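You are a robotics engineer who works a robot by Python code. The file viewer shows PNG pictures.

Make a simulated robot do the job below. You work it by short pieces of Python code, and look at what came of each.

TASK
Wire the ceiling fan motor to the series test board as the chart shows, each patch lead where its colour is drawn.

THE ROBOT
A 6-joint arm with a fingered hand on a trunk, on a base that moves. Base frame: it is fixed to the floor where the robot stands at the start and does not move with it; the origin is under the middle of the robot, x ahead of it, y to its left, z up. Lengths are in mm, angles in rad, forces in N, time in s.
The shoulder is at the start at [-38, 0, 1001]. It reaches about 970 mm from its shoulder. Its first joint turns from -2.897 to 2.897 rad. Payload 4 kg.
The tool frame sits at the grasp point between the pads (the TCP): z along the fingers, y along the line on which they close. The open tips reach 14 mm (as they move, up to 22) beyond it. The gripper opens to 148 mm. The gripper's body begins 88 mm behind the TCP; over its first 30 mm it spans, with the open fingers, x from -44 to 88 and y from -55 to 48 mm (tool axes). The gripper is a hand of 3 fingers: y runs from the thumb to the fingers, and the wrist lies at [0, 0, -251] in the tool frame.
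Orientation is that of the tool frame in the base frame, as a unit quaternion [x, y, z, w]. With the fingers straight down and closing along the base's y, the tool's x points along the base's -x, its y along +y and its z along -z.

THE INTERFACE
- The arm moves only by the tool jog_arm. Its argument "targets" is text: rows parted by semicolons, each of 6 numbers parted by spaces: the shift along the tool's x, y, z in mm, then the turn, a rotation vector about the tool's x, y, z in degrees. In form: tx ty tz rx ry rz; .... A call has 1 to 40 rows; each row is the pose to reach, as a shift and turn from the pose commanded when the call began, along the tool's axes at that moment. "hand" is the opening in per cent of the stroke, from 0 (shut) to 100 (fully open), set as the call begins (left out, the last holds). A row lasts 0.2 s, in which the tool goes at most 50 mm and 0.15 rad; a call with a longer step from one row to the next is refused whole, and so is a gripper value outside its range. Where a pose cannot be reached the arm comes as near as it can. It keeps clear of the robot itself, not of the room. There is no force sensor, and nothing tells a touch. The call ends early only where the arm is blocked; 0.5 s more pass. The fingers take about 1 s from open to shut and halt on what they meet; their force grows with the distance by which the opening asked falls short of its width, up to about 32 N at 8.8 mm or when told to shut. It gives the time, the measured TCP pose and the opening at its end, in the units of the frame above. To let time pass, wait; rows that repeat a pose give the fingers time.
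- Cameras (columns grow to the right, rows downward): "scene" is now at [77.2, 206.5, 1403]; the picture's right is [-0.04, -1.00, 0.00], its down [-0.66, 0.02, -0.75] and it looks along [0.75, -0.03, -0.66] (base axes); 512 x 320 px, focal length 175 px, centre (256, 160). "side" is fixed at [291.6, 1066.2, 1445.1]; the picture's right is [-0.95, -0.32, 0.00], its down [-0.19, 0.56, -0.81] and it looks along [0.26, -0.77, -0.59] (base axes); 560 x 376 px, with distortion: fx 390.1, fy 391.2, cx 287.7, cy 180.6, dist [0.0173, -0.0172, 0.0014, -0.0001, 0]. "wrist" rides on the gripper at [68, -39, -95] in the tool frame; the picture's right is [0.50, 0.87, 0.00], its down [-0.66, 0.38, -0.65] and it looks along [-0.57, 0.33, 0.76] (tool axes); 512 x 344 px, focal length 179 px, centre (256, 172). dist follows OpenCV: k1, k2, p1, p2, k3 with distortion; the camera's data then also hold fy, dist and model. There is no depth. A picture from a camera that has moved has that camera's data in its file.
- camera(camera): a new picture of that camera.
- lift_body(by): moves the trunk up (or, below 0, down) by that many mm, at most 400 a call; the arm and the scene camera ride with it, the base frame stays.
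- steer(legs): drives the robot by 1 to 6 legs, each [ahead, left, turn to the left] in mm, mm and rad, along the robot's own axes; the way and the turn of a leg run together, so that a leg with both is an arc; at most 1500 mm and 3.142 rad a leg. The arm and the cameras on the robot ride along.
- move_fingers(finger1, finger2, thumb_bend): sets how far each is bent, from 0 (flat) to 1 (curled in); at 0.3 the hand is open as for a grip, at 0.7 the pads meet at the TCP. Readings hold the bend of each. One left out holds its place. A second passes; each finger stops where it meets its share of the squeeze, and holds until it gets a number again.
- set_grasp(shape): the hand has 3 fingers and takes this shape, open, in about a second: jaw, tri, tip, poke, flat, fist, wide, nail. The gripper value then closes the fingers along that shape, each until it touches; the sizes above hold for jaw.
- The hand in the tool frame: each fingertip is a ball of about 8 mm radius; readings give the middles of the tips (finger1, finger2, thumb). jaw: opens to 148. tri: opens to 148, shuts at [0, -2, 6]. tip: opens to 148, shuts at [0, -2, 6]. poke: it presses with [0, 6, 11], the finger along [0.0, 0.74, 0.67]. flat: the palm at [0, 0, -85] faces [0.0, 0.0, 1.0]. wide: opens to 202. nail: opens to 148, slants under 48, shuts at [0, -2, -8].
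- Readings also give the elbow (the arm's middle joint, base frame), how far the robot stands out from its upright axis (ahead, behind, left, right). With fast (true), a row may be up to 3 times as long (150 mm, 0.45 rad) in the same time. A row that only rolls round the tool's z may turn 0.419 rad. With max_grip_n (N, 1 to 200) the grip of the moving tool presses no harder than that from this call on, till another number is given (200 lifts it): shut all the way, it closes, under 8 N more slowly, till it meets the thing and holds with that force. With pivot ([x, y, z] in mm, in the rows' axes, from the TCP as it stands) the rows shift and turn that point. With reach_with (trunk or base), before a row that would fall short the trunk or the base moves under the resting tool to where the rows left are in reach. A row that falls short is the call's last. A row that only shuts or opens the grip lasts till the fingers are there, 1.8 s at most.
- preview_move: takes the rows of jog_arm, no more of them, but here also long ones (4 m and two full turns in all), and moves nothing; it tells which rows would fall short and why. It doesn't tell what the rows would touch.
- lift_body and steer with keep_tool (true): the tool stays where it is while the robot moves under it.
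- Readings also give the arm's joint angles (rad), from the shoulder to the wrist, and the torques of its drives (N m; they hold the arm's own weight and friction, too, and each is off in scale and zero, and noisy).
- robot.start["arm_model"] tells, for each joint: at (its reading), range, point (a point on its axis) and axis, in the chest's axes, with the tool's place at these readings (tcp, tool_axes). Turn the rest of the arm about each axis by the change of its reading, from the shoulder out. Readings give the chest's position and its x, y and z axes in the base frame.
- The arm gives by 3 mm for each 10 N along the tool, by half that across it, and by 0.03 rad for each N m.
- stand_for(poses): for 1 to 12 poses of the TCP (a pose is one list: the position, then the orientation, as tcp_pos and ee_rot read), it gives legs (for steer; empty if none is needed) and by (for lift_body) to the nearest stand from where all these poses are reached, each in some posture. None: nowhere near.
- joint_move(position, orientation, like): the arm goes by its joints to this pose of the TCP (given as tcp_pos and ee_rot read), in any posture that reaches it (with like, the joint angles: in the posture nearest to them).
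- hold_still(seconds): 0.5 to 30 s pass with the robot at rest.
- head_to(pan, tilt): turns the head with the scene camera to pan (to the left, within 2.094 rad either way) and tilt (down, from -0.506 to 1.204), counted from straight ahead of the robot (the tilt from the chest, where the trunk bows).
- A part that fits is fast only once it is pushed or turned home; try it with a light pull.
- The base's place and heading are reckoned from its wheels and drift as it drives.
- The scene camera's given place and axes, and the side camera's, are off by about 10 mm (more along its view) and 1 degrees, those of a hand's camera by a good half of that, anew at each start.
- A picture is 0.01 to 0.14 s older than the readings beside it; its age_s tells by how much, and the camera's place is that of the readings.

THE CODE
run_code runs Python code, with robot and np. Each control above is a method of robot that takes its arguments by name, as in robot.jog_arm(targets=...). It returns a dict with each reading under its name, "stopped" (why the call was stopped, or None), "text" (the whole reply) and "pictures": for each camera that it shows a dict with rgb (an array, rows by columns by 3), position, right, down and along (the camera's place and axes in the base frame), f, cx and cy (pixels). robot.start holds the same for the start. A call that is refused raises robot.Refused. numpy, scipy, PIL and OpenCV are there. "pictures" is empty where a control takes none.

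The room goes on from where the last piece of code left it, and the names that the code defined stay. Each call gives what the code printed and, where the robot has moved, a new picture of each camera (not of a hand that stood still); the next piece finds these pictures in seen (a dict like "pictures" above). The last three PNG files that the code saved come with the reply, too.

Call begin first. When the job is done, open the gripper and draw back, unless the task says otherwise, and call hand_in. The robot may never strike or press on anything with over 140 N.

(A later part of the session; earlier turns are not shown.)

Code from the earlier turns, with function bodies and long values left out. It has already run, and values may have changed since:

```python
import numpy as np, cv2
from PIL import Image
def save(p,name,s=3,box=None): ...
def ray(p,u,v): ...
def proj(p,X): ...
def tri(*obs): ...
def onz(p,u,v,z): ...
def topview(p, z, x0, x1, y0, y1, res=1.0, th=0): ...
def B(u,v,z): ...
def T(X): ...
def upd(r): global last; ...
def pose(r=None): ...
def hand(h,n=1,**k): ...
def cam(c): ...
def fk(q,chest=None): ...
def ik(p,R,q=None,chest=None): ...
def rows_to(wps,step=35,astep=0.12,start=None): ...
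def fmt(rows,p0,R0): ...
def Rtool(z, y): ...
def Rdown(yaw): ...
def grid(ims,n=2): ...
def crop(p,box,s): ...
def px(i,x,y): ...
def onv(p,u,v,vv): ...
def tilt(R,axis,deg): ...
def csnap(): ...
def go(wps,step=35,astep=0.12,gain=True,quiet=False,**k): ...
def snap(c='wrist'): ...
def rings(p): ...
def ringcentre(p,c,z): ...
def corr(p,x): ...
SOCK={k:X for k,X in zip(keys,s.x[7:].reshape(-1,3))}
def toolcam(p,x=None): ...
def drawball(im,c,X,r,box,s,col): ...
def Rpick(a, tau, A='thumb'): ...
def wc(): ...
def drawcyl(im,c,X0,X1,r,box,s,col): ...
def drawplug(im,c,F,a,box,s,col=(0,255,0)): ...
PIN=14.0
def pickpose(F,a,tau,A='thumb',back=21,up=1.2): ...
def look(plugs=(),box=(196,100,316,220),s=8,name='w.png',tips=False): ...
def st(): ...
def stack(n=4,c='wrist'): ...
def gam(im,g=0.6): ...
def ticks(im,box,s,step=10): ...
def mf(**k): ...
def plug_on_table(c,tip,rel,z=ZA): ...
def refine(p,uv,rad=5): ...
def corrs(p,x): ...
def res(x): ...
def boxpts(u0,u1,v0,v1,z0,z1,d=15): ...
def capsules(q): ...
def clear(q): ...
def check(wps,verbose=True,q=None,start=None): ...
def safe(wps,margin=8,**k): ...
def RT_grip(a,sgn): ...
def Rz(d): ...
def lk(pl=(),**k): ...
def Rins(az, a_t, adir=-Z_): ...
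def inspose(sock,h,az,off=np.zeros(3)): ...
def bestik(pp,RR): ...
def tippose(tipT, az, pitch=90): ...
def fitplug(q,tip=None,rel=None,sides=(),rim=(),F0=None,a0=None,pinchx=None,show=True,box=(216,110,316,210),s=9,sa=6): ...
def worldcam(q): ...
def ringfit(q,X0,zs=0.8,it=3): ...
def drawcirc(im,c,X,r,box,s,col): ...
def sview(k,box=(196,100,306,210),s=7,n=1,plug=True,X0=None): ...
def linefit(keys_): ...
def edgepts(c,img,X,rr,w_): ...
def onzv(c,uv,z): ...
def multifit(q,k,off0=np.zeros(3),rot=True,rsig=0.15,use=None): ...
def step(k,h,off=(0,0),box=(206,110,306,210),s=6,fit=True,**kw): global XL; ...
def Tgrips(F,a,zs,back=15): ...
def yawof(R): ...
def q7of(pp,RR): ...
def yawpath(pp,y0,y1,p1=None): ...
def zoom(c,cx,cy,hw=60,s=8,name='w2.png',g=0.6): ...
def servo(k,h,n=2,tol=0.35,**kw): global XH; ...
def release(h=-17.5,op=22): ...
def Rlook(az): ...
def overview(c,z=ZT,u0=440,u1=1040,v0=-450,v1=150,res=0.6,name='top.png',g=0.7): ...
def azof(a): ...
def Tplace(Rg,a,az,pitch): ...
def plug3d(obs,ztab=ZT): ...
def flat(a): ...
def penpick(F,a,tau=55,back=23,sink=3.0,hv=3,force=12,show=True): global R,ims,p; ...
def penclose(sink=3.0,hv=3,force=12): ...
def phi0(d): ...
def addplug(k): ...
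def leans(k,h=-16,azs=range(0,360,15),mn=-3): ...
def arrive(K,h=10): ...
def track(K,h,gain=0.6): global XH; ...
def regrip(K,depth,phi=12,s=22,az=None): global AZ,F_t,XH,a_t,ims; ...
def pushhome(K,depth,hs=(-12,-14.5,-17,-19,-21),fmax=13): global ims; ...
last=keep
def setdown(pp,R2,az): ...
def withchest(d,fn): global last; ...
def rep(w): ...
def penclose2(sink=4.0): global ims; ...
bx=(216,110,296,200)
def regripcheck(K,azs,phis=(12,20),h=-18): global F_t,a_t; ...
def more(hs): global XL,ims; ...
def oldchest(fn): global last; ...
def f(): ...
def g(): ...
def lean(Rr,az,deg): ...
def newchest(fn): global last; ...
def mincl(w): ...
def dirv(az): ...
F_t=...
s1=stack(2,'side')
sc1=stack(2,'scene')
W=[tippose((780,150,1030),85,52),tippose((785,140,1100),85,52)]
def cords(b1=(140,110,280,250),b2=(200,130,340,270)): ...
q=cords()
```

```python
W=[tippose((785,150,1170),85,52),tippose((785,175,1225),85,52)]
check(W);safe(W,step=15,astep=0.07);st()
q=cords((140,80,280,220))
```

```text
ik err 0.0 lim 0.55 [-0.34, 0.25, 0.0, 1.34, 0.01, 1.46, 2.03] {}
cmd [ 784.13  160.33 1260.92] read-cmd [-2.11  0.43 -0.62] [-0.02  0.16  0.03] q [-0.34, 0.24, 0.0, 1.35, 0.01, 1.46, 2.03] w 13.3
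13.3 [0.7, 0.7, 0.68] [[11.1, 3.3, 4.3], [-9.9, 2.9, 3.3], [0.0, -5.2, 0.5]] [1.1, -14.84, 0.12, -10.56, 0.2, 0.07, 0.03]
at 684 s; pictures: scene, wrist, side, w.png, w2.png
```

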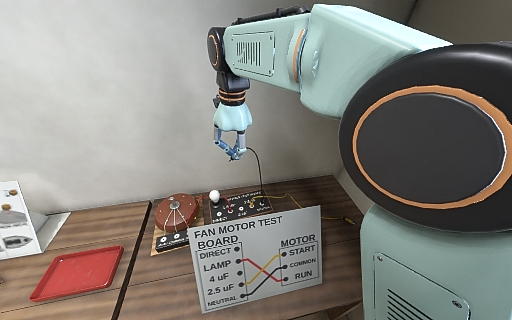

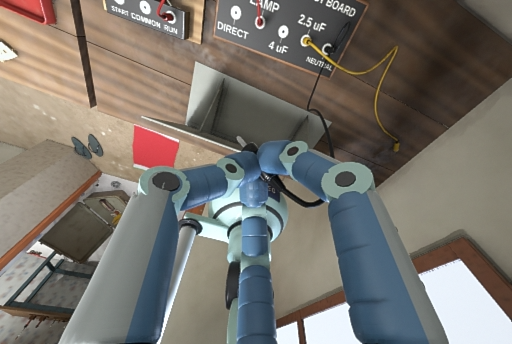

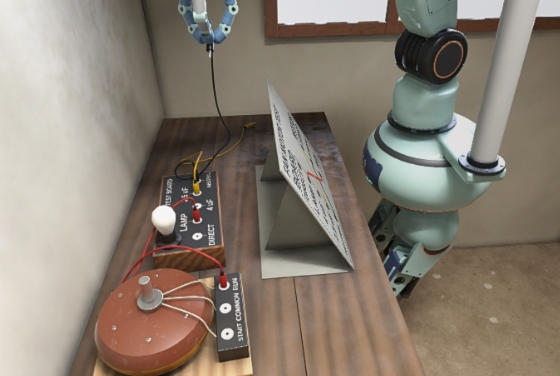

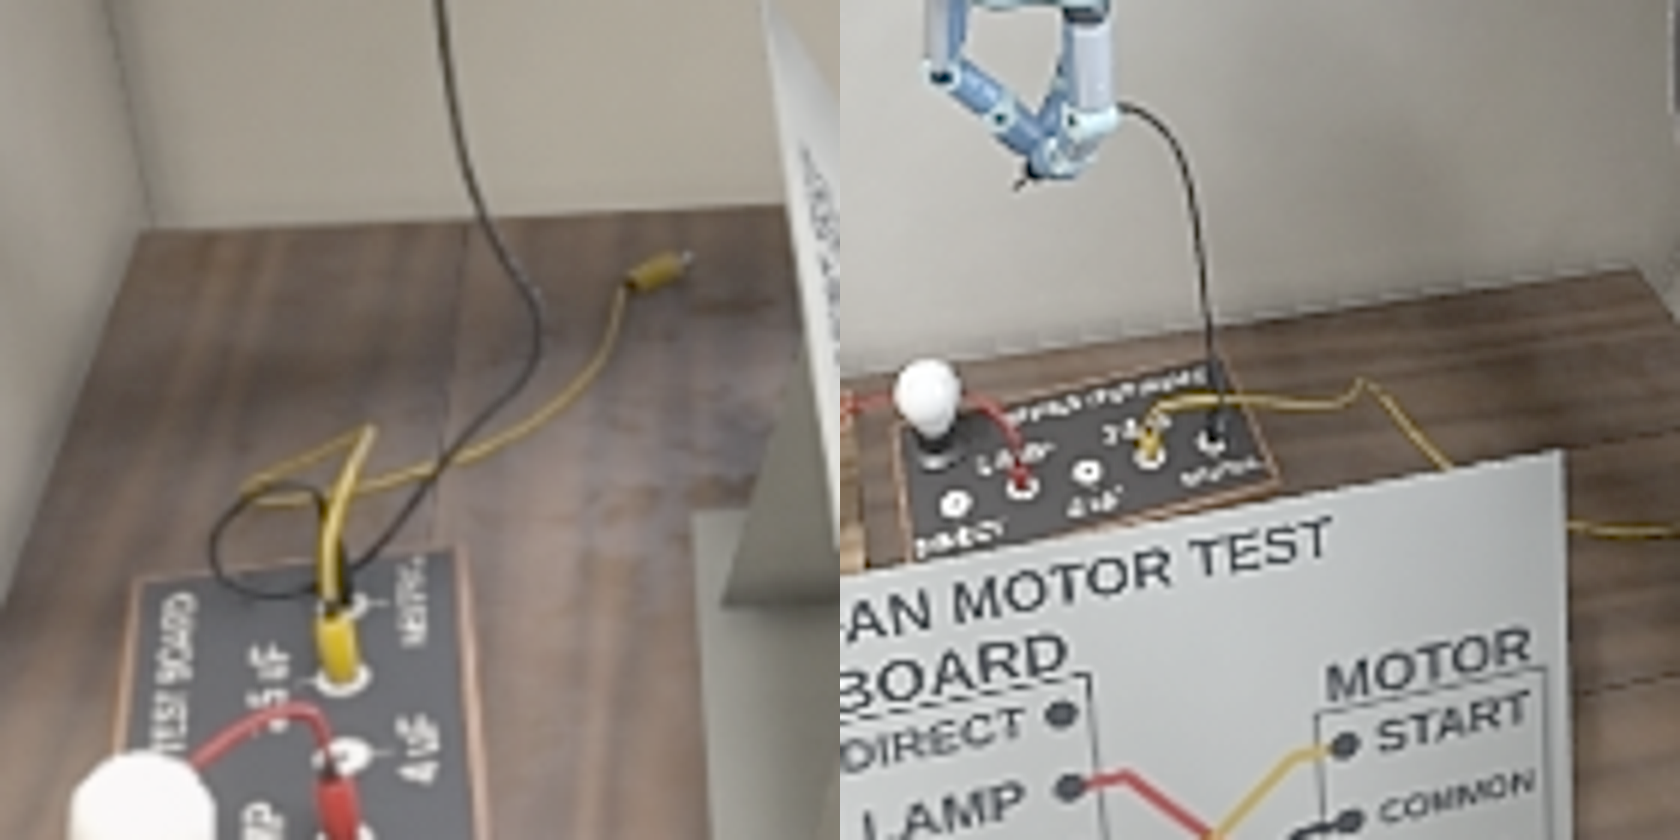

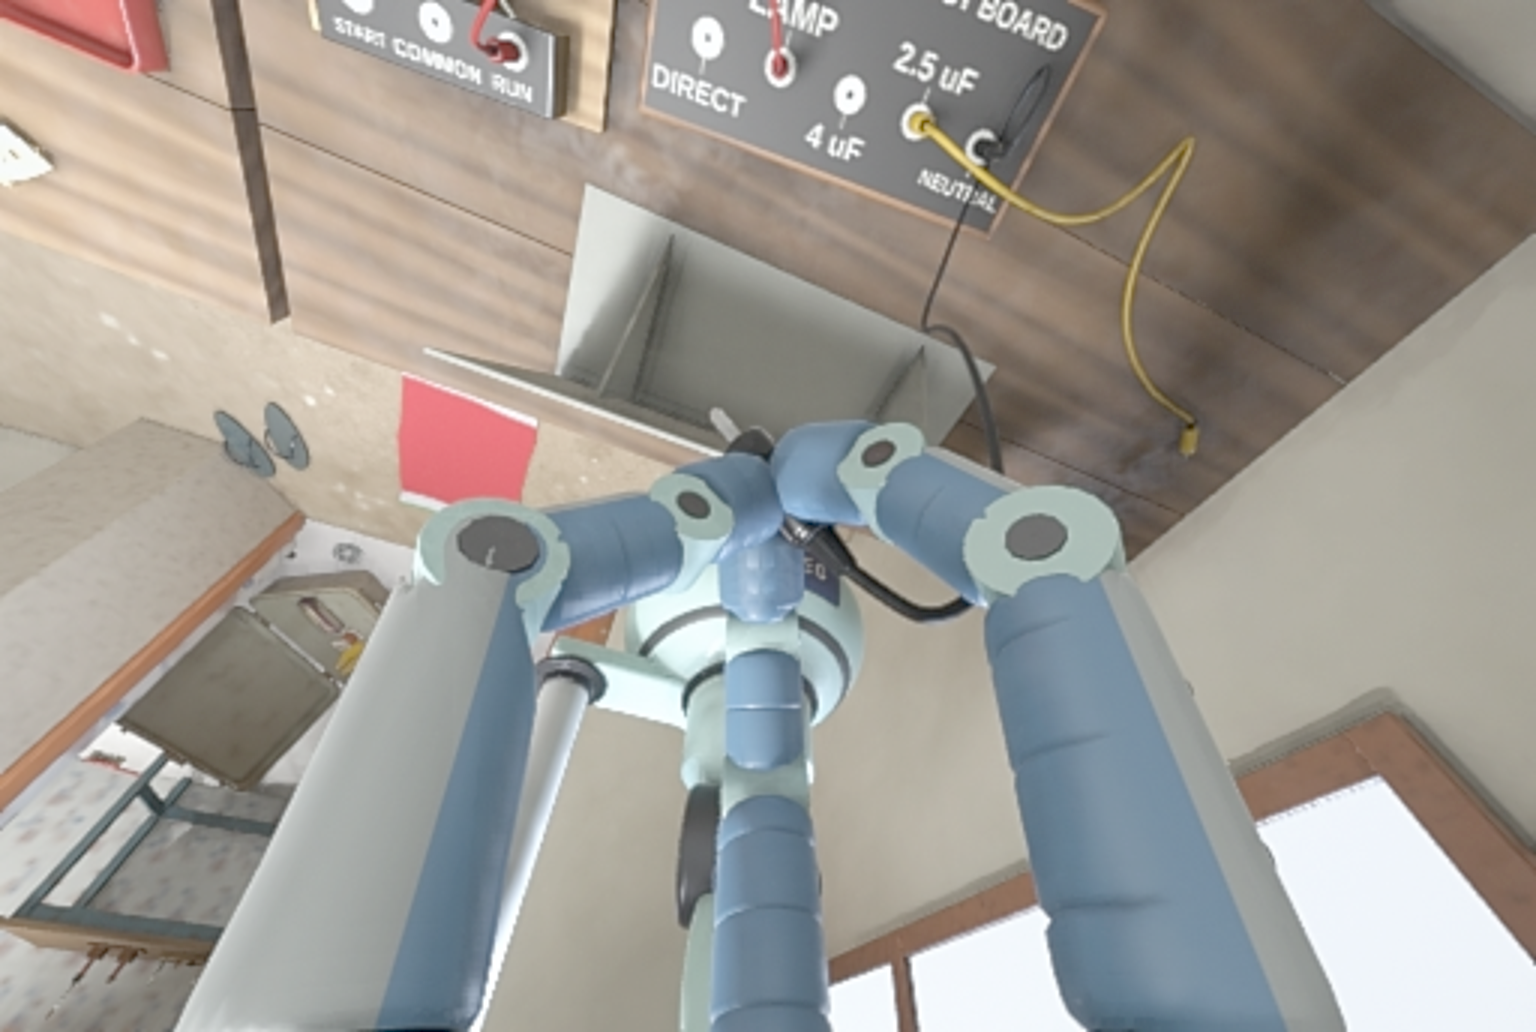

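```python
W=[tippose((788,290,1160),92,55),tippose((788,370,1070),110,65),tippose((785,410,990),135,80)]
check(W);safe(W,step=18,astep=0.07);st()
q=cords((130,150,290,310),(150,130,310,290));zoom(q,262,162,45,11,name='w3.png')
```

```text
ik err 0.0 lim 0.57 [-0.91, 0.82, 0.0, 1.17, -0.55, 1.21, 1.95] {}
cmd [ 782.54  413.04 1028.61] read-cmd [ 0.08 -0.17  1.59] [ 0.23 -0.2  -0.14] q [-0.91, 0.82, 0.0, 1.18, -0.55, 1.21, 1.96] w 12.1
12.1 [0.7, 0.7, 0.68] [[10.5, 2.1, 3.4], [-11.3, 2.3, 4.5], [0.0, -3.7, 2.1]] [-0.18, -21.0, 0.24, -10.1, -0.52, 0.17, 0.01]
at 689 s; pictures: scene, wrist, side, w.png, w2.png, w3.png
```

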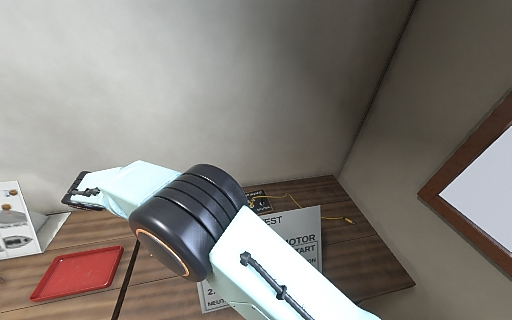

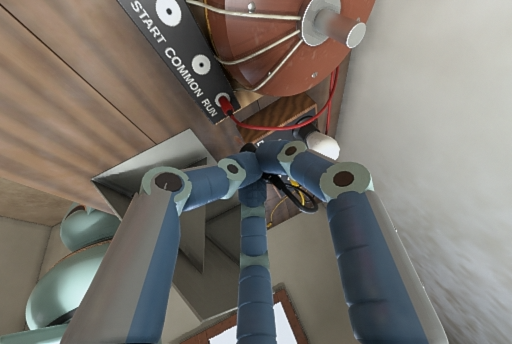

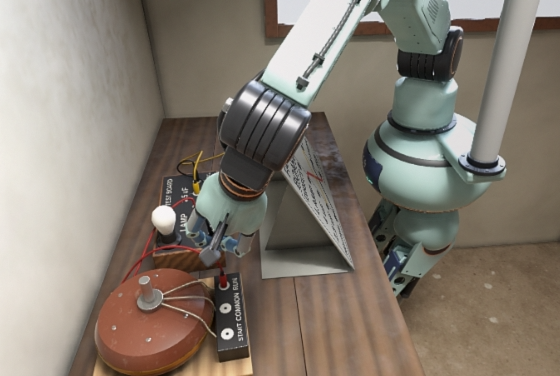

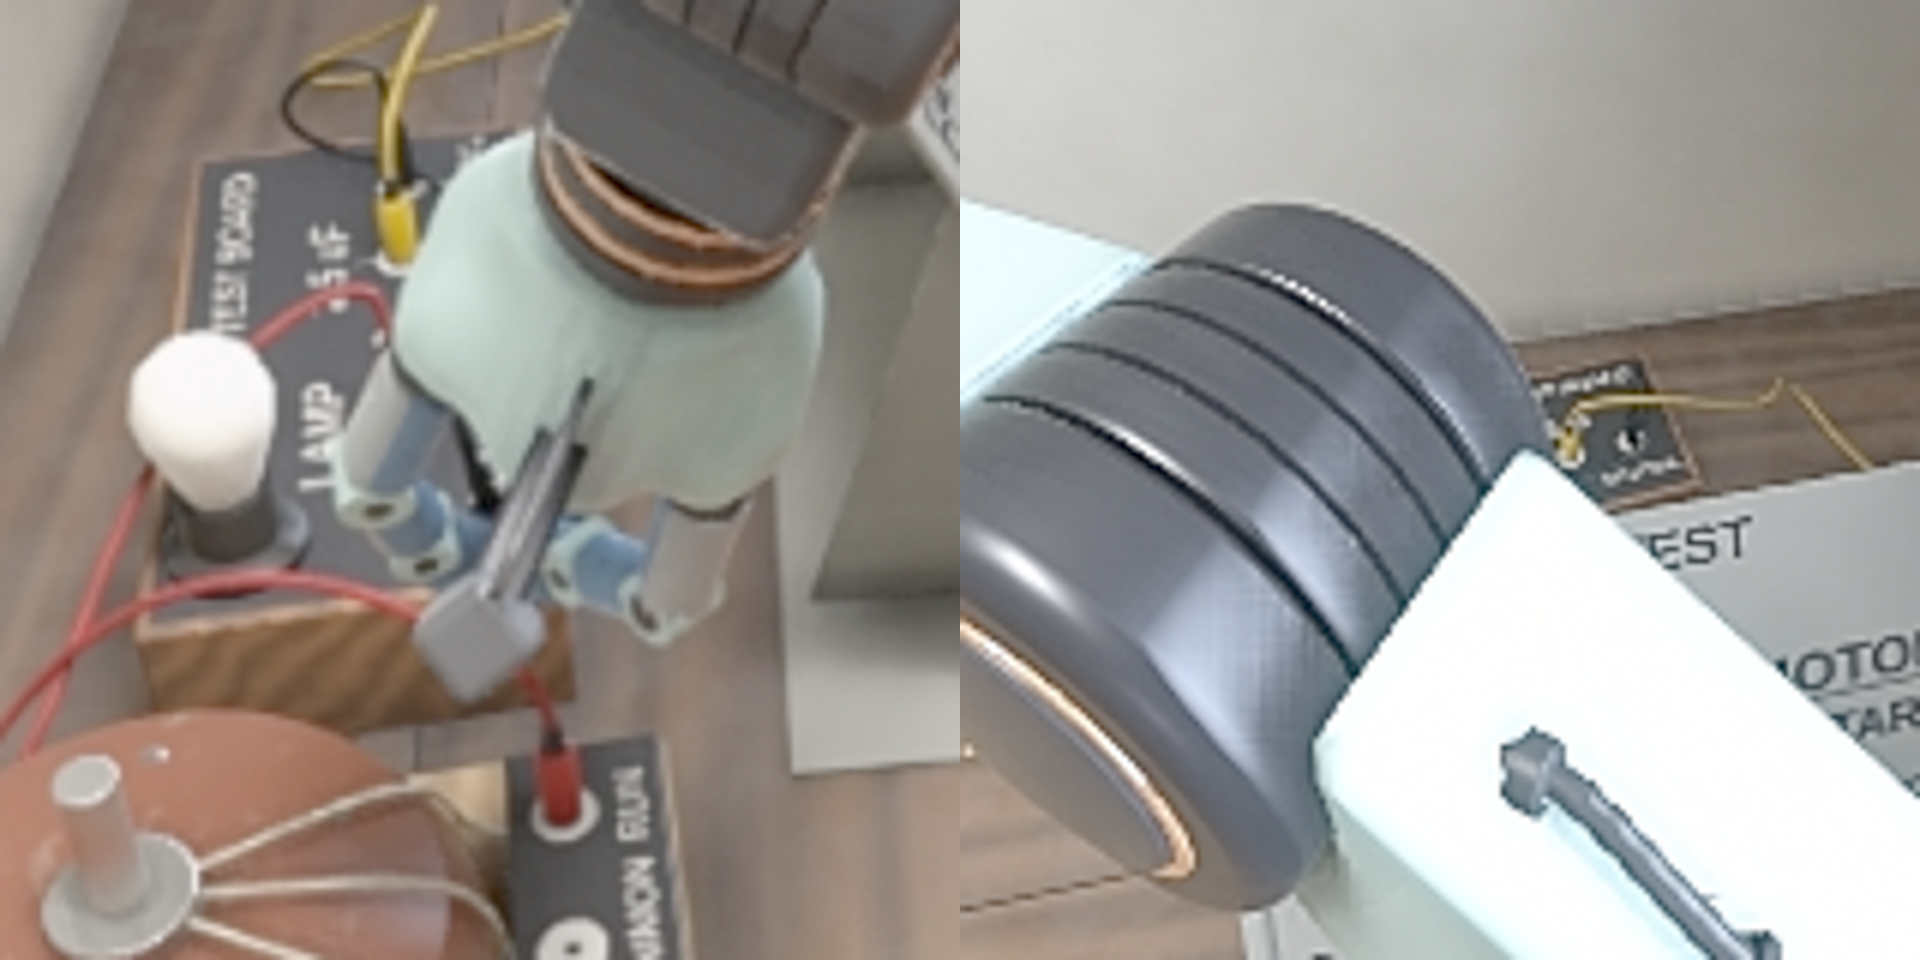

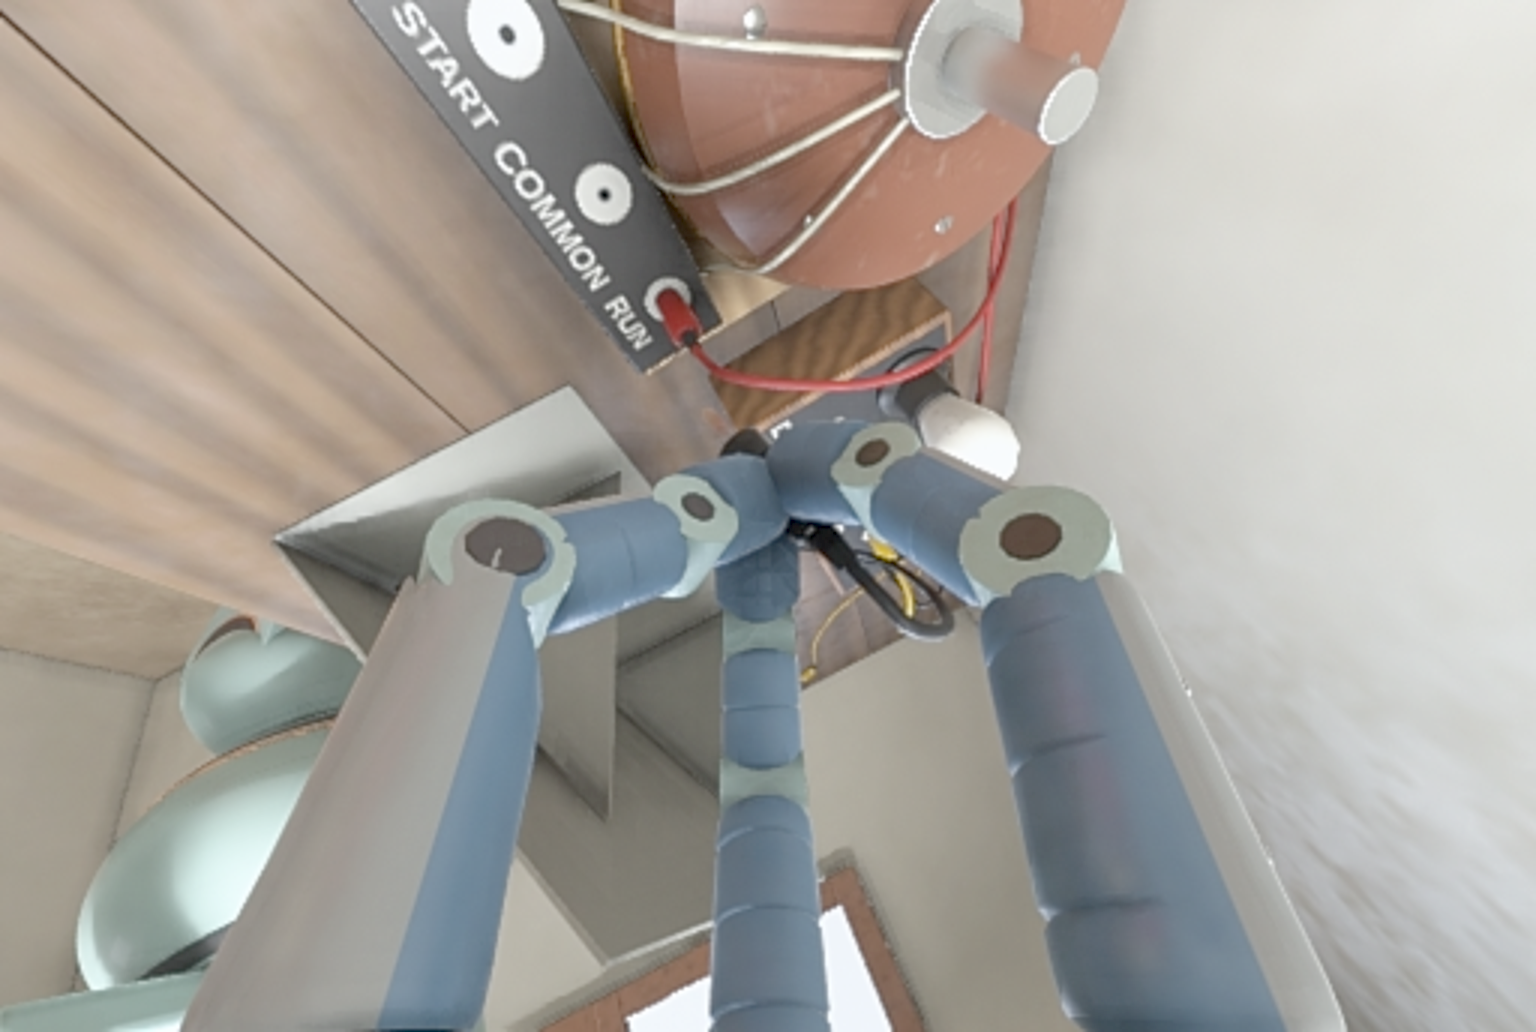

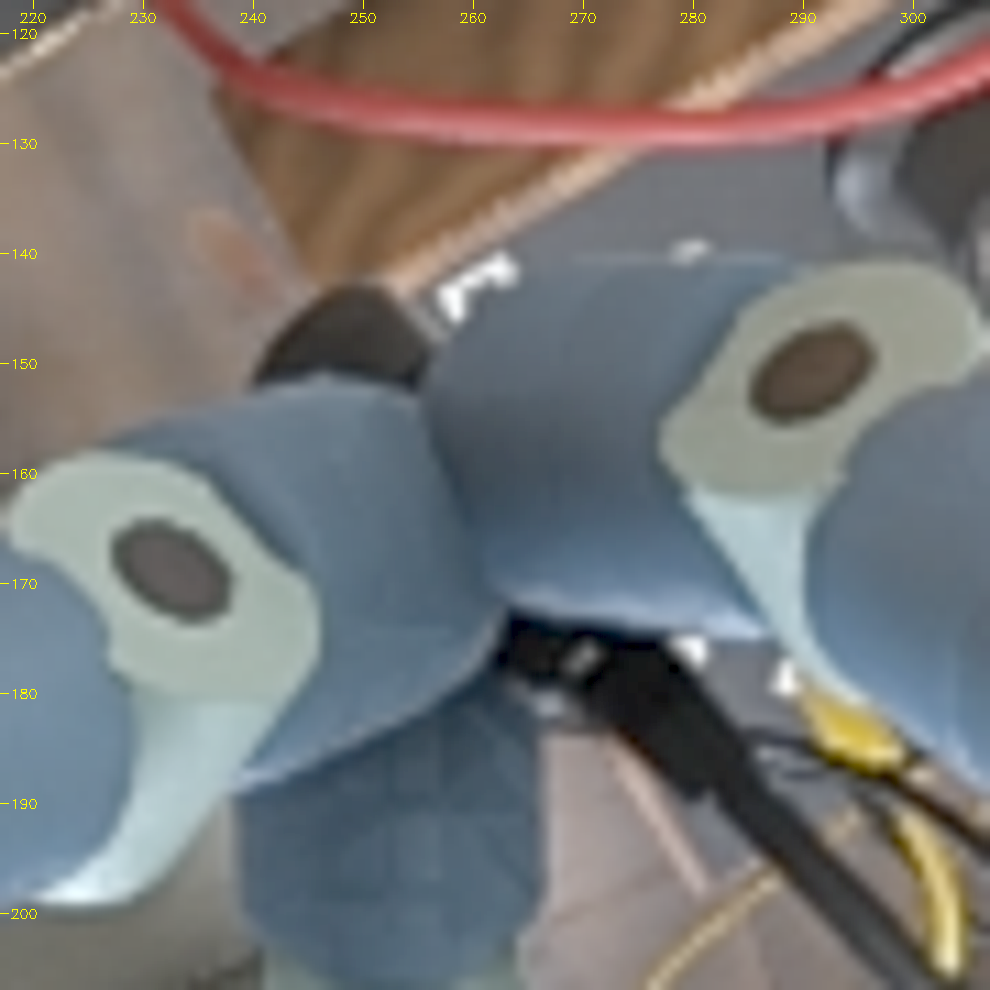

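```python
F_t,a_t=fitplug(q,(235.2,136.4),(283.6,187.3),[(256,149)],[(240.3,151.5),(244.5,146),(250,143)],F0=F_t,a0=phi0(43),sa=8,show=False)
K='COMMON';AZ=135
t_=T(SOCK[K])
W=[tippose((t_[0],t_[1]-4,935),135,76),tippose((t_[0],t_[1],t_[2]+25),135,82)]
check(W+[inspose(SOCK[K],-12,AZ)]);safe(W,step=10,astep=0.04);st()
q=stack(3);X,c,x=multifit(q,K,rsig=0.06);zoom(q,258,158,45,11)
```

```text
F [-1.75 -7.11 25.73] a [-0.041, -0.73, 0.682] phi 47.0 yaw -2.3 tip [ -2.31 -17.34  35.28] sd deg [1.38 0.79] pinch back 21.7 off 9.6 
res [-1.13  2.2  -0.16  0.94 -3.09 -0.43 -0.45 -0.36 -0.93 -0.46  0.34 -0.14
 -0.26  0.08]
ik err 0.0 lim 0.69 [-1.03, 1.19, 0.0, 1.02, -0.91, 1.3, 2.31] {'motor': (10, 'f30'), 'plug_RUN': (28, 'f150')}
cmd [779.35 425.48 933.15] read-cmd [-0.02  1.04 -1.85] [ 0.07 -0.17  0.13] q [-0.99, 1.05, 0.0, 1.12, -0.8, 1.22, 2.22] w 12.6
12.6 [0.7, 0.7, 0.68] [[10.5, 2.1, 3.4], [-11.3, 2.3, 4.5], [0.3, -2.8, 0.1]] [-0.3, -22.51, 0.15, -9.55, -0.89, 0.32, 0.07]
off [0.86 0.37 1.04] rot [-0.14  0.    0.35] r 10.15 {'START': 60, 'COMMON': 60, 'RUN': 41} inl 0.99
at 691 s; pictures: scene, wrist, side, w2.png
```

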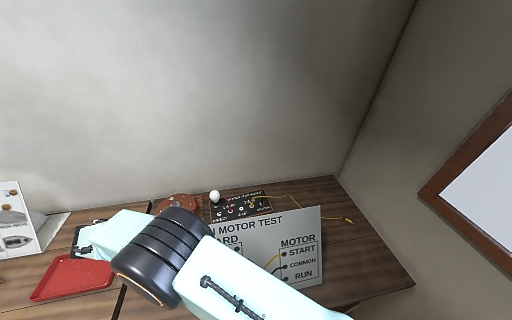

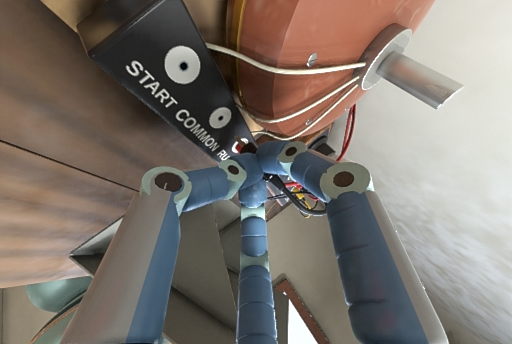

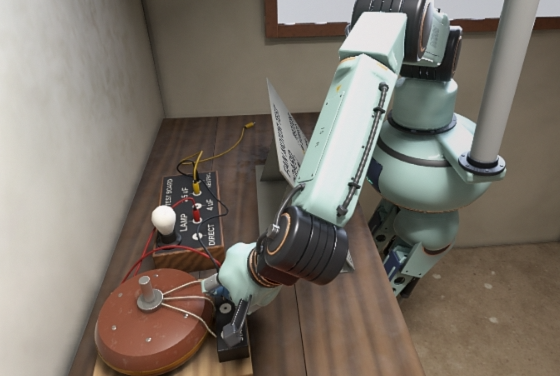

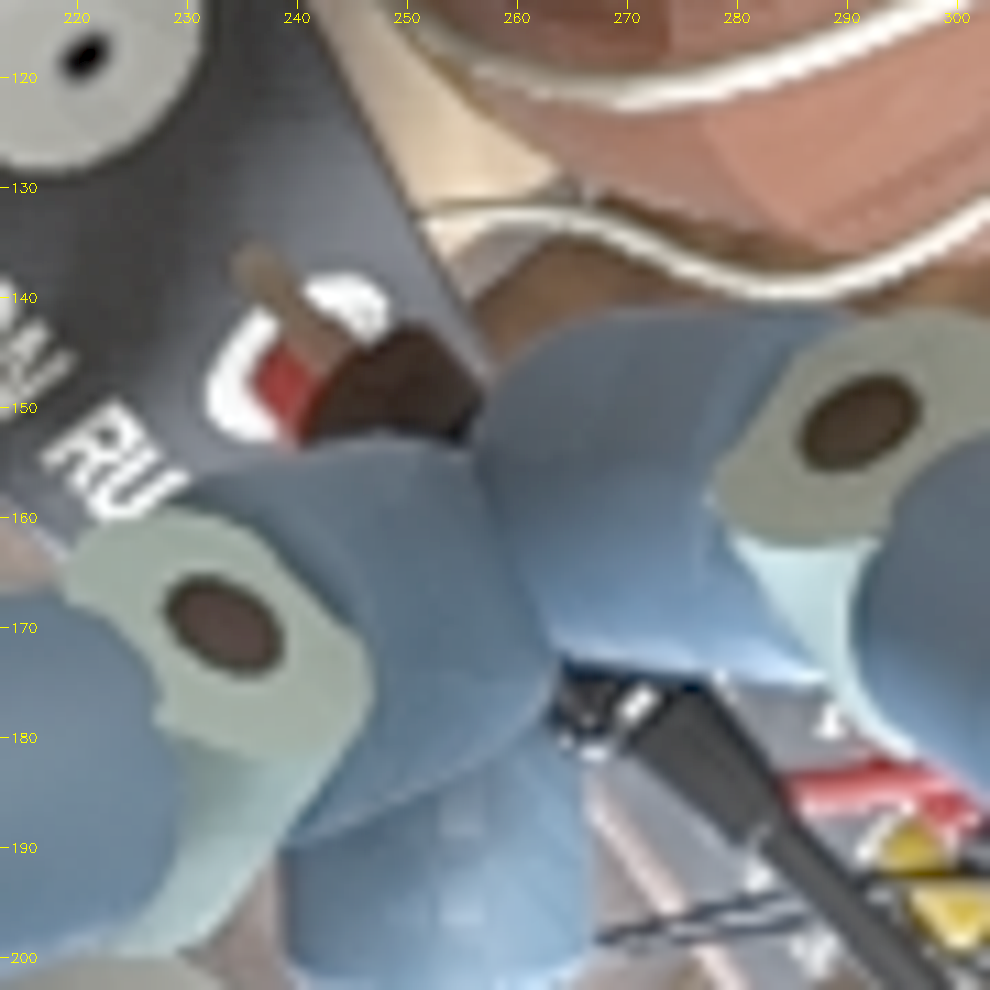

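```python
F_t,a_t=fitplug(q,(235.3,136.0),(283.6,187.6),[(256.5,148.5),(263,177.5)],[(240.3,152.5),(244.5,146.3),(250,142.6)],F0=F_t,a0=phi0(45),sa=6,show=False)
XH=X.copy();ims=[]
safe(inspose(XH,18,AZ),step=5,astep=0.03,gain=False)
q=track(K,12);q=track(K,7);q=track(K,4)
Image.fromarray(grid(ims,3)).save('w.png')
q=stack(3);zoom(q,258,158,45,11)
```

```text
F [-1.31 -6.94 25.97] a [-0.017, -0.746, 0.666] phi 48.2 yaw -1.0 tip [ -1.55 -17.39  35.29] sd deg [1.41 0.82] pinch back 21.5 off 10.3 
res [-0.61  1.41  0.73 -0.03 -2.93 -1.8  -0.2  -0.57 -0.06 -1.09 -0.52  0.22
  0.05  0.02  0.03]
cmd [775.77 430.01 925.29] read-cmd [0.01 0.08 0.01] [-0.02 -0.09 -0.13] q [-1.03, 1.14, 0.0, 1.04, -0.91, 1.34, 2.26] w 12.6
h 12 off [0.   1.7  1.26] rot [-0.17 -0.07  0.01] r 10.13 {'START': 60, 'COMMON': 60, 'RUN': 34} inl 0.96
    tip-hole [ 0.85 -1.33 11.77] [[9.4, 1.5, 3.8], [-10.8, 1.7, 4.2], [0.5, -4.2, -0.1]] [-22.68, -8.85, 0.44]
h 7 off [0.91 1.36 1.16] rot [ 0.03 -0.01  0.1 ] r 10.12 {'START': 60, 'COMMON': 60} inl 1.00
    tip-hole [-0.57 -0.19  7.01] [[10.3, 0.8, 3.1], [-10.8, 1.7, 4.2], [0.5, -4.2, -0.1]] [-22.8, -8.76, 0.44]
h 4 off [ 0.25  1.79 -0.25] rot [ 0.05 -0.03  0.12] r 10.12 {'START': 60, 'COMMON': 57} inl 1.00
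    tip-hole [ 0.44 -0.51  5.41] [[10.3, 0.8, 3.1], [-10.8, 1.7, 4.2], [0.5, -4.2, -0.1]] [-22.92, -9.15, 0.46]
at 696 s; pictures: scene, wrist, side, w.png, w2.png
```

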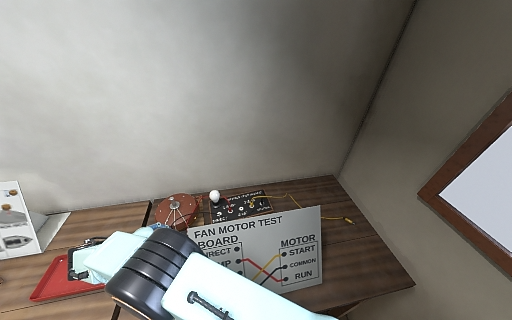

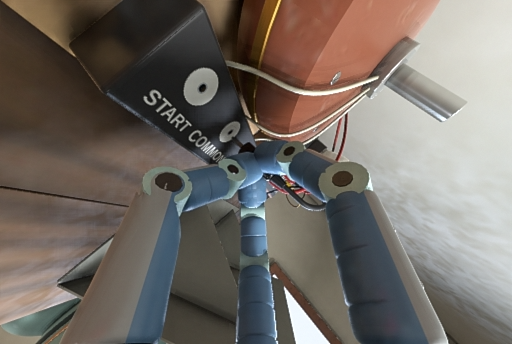

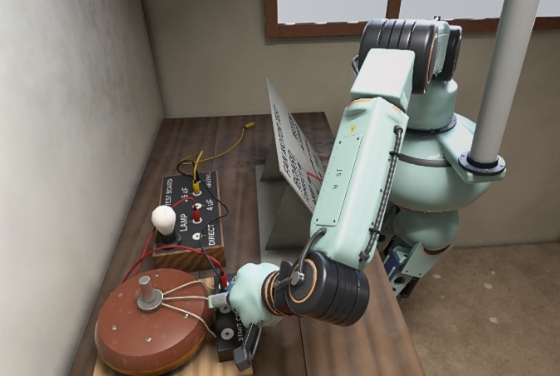

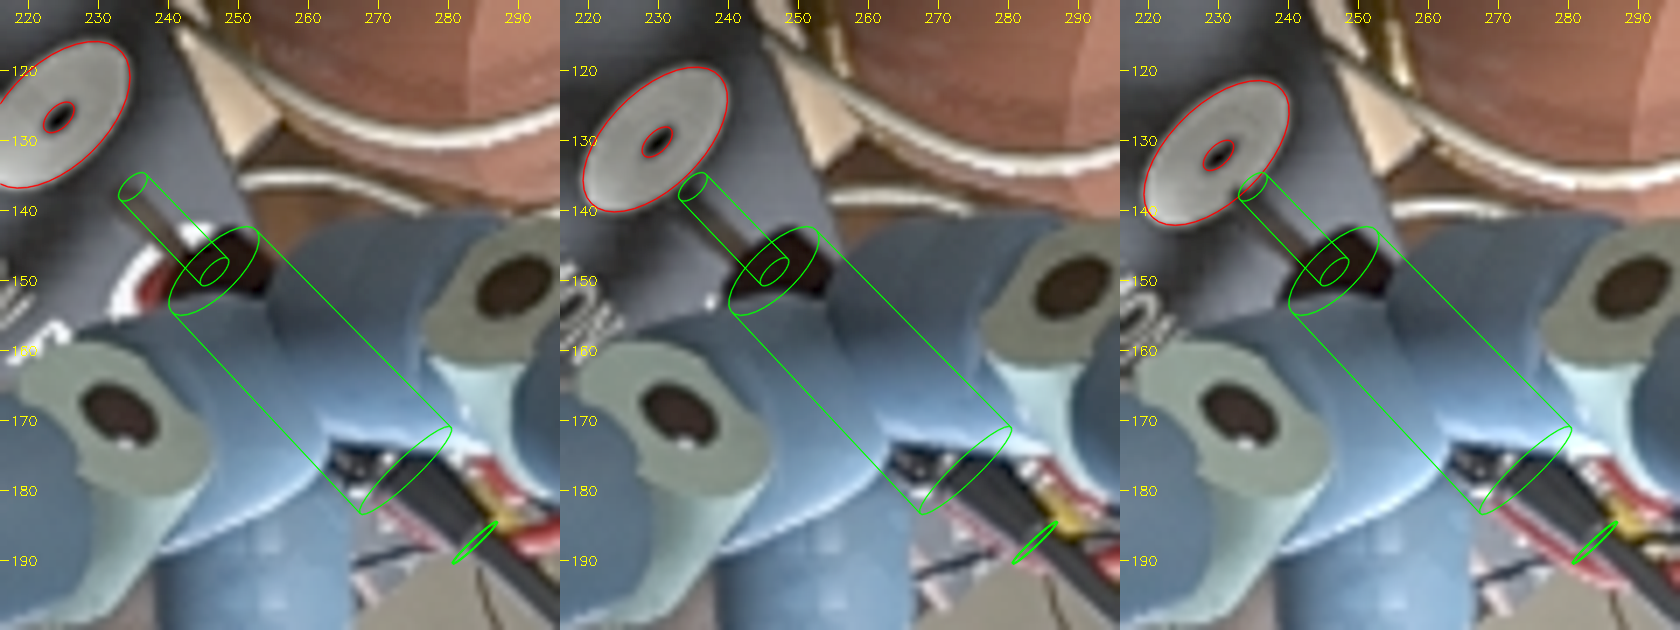

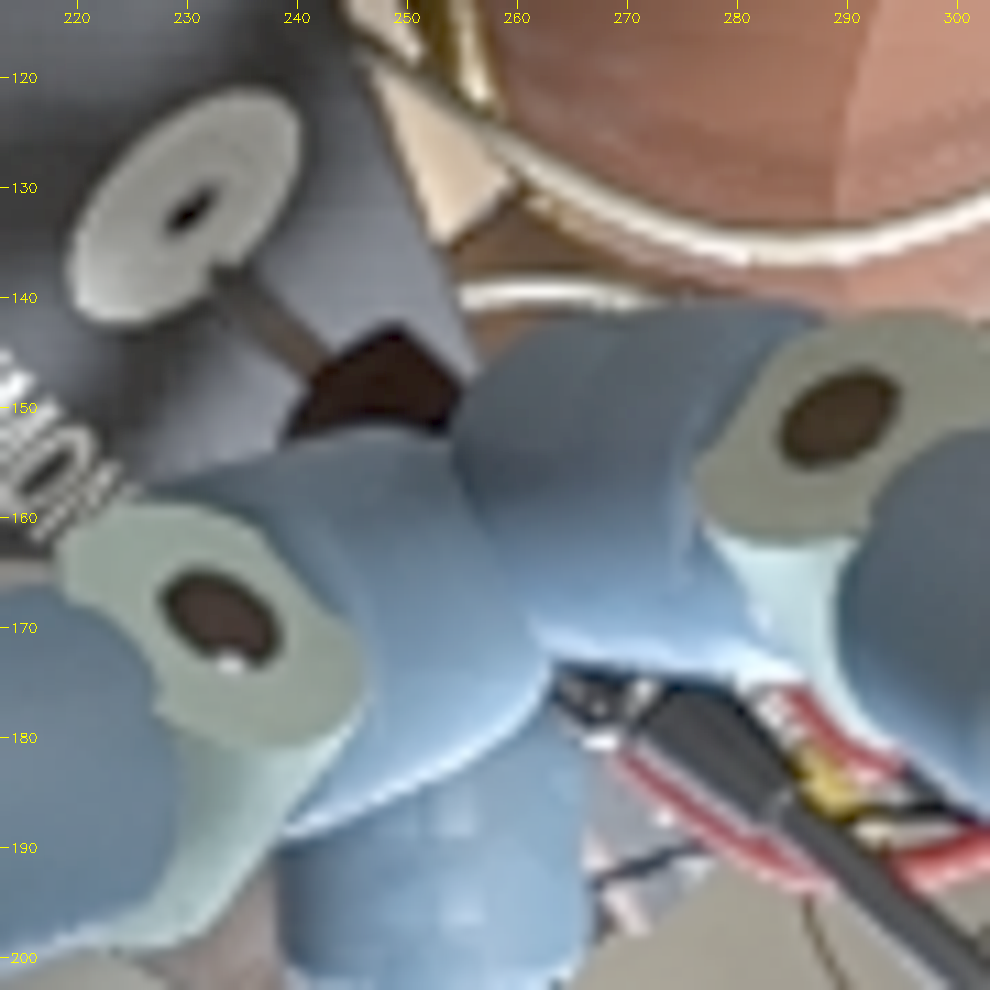

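```python
Fn,an=fitplug(q,(233.0,137.6),(283.6,186.6),[(255,148.5),(263,176.5)],[(238.6,152.5),(243.5,146.3),(248.8,142.6)],F0=F_t,a0=phi0(49),sa=5,show=False)
tipn=Fn+an*PIN;a_t=(a_t*2+an)/np.linalg.norm(a_t*2+an);F_t=tipn-a_t*PIN
ims=[]
q=track(K,2.2);q=track(K,1.0)
Image.fromarray(grid(ims,2)).save('w.png');q=stack(2);zoom(q,240,142,25,20)
```

```text
F [-2.11 -7.89 25.56] a [-0.061, -0.759, 0.649] phi 49.5 yaw -3.5 tip [ -2.96 -18.51  34.64] sd deg [1.38 0.79] pinch back 21.3 off 10.7 
res [-0.37  0.61  1.34 -0.91 -2.55 -3.44  0.79 -1.05  0.27 -1.14 -0.02  0.7
 -0.1  -0.12 -0.05]
h 2.2 off [0.69 2.18 0.87] rot [ 0.07 -0.08  0.26] r 10.12 {'START': 60, 'COMMON': 54} inl 1.00
    tip-hole [-0.27 -0.59  1.65] [[10.3, 0.8, 3.1], [-10.8, 1.7, 4.2], [0.5, -4.2, -0.1]] [-22.58, -8.41, 0.47]
h 1.0 off [-0.3   1.59  1.13] rot [ 0.04 -0.03  0.26] r 10.12 {'START': 60, 'COMMON': 49} inl 1.00
    tip-hole [0.89 0.36 0.51] [[10.3, 0.8, 3.1], [-10.8, 1.7, 4.2], [0.5, -4.2, -0.1]] [-23.14, -8.99, 0.49]
at 697 s; pictures: scene, wrist, side, w.png, w2.png
```

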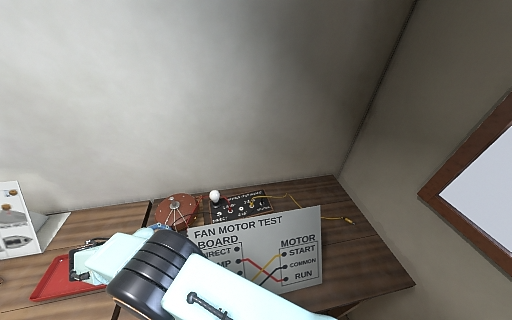

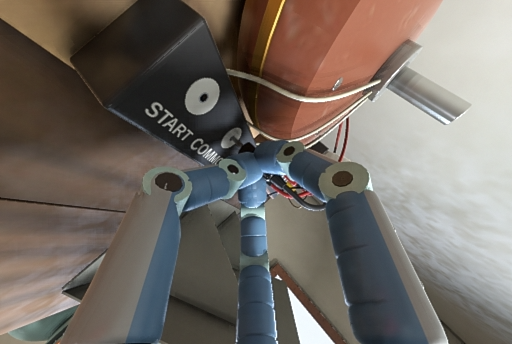

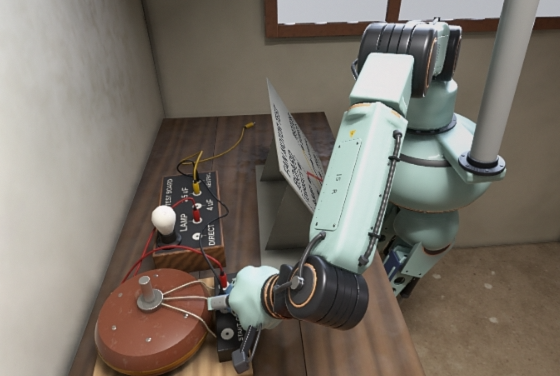

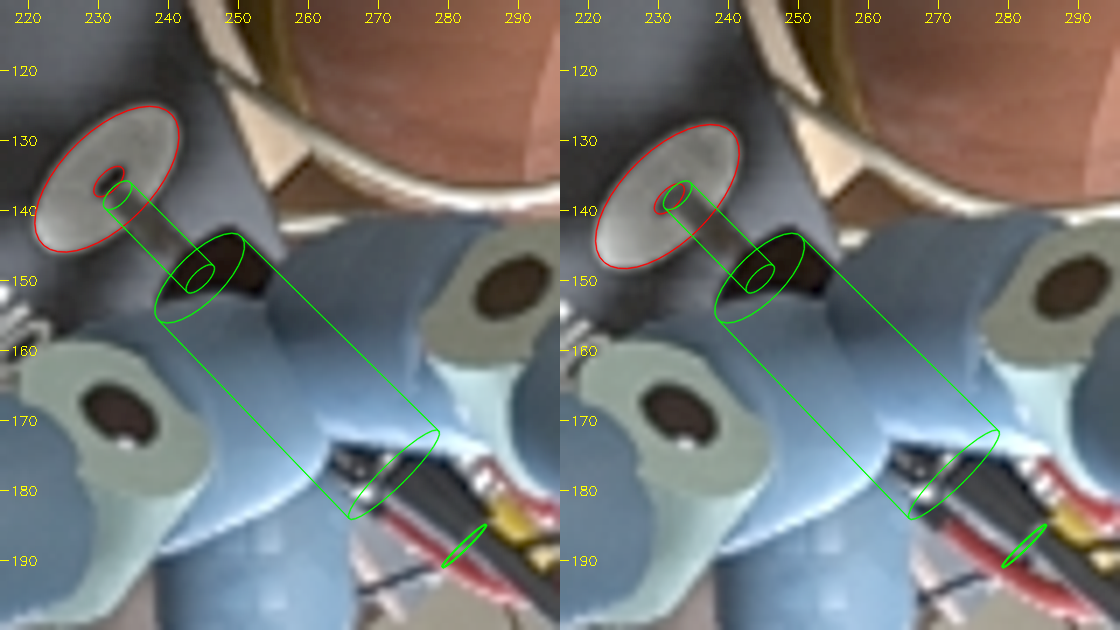

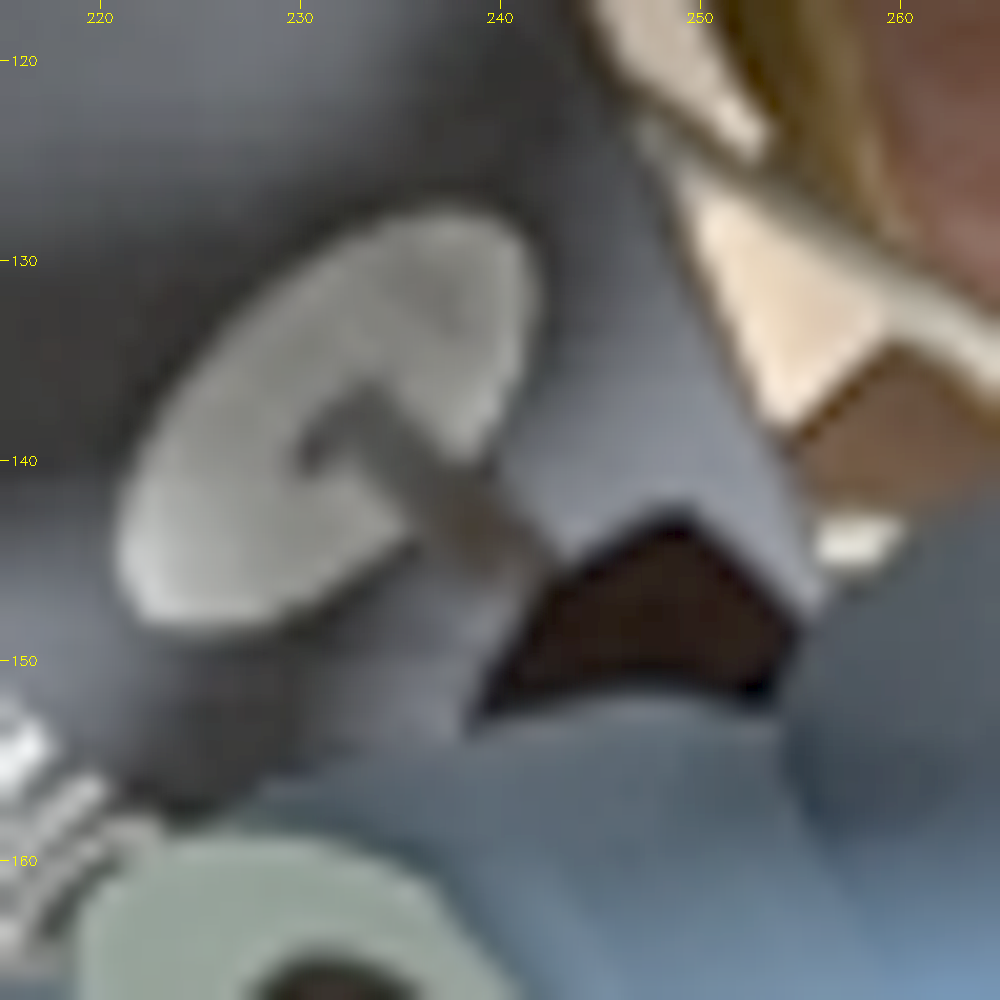

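```python
ims=[];t0=last['joint torques'][1]
for h in (0,-1.5,-3):
    q=step(K,h,box=bx,s=7)
    if last['joint torques'][1]-t0>1.8: print('contact');break
Image.fromarray(grid(ims,3)).save('w.png');q=stack(2);zoom(q,240,142,25,20)
```

```text
h 0 off [0.07 1.41 0.59] rot [-0.   -0.04  0.3 ] r 10.11 {'START': 60, 'COMMON': 33} inl 1.00
    tip-hole [-0.01  0.32  0.35] [[10.3, 0.8, 3.1], [-10.8, 1.7, 4.2], [0.5, -4.2, -0.1]] [-23.24, -8.74, 0.53]
h -1.5 off [0.17 1.47 0.67] rot [ 0.04 -0.07  0.28] r 10.10 {'START': 60, 'COMMON': 37} inl 1.00
    tip-hole [-0.11  0.26 -1.23] [[10.3, 0.8, 3.1], [-10.8, 1.7, 4.2], [0.5, -4.2, -0.1]] [-22.34, -9.15, 0.46]
h -3 off [ 0.24  1.31 -0.22] rot [ 0.02 -0.05  0.3 ] r 10.10 {'START': 60, 'COMMON': 37} inl 1.00
    tip-hole [-0.18  0.42 -1.84] [[10.7, 1.2, 3.6], [-10.0, 3.2, 4.5], [0.5, -4.2, -0.1]] [-20.42, -8.14, 0.12]
contact
at 699 s; pictures: scene, wrist, side, w.png, w2.png
```

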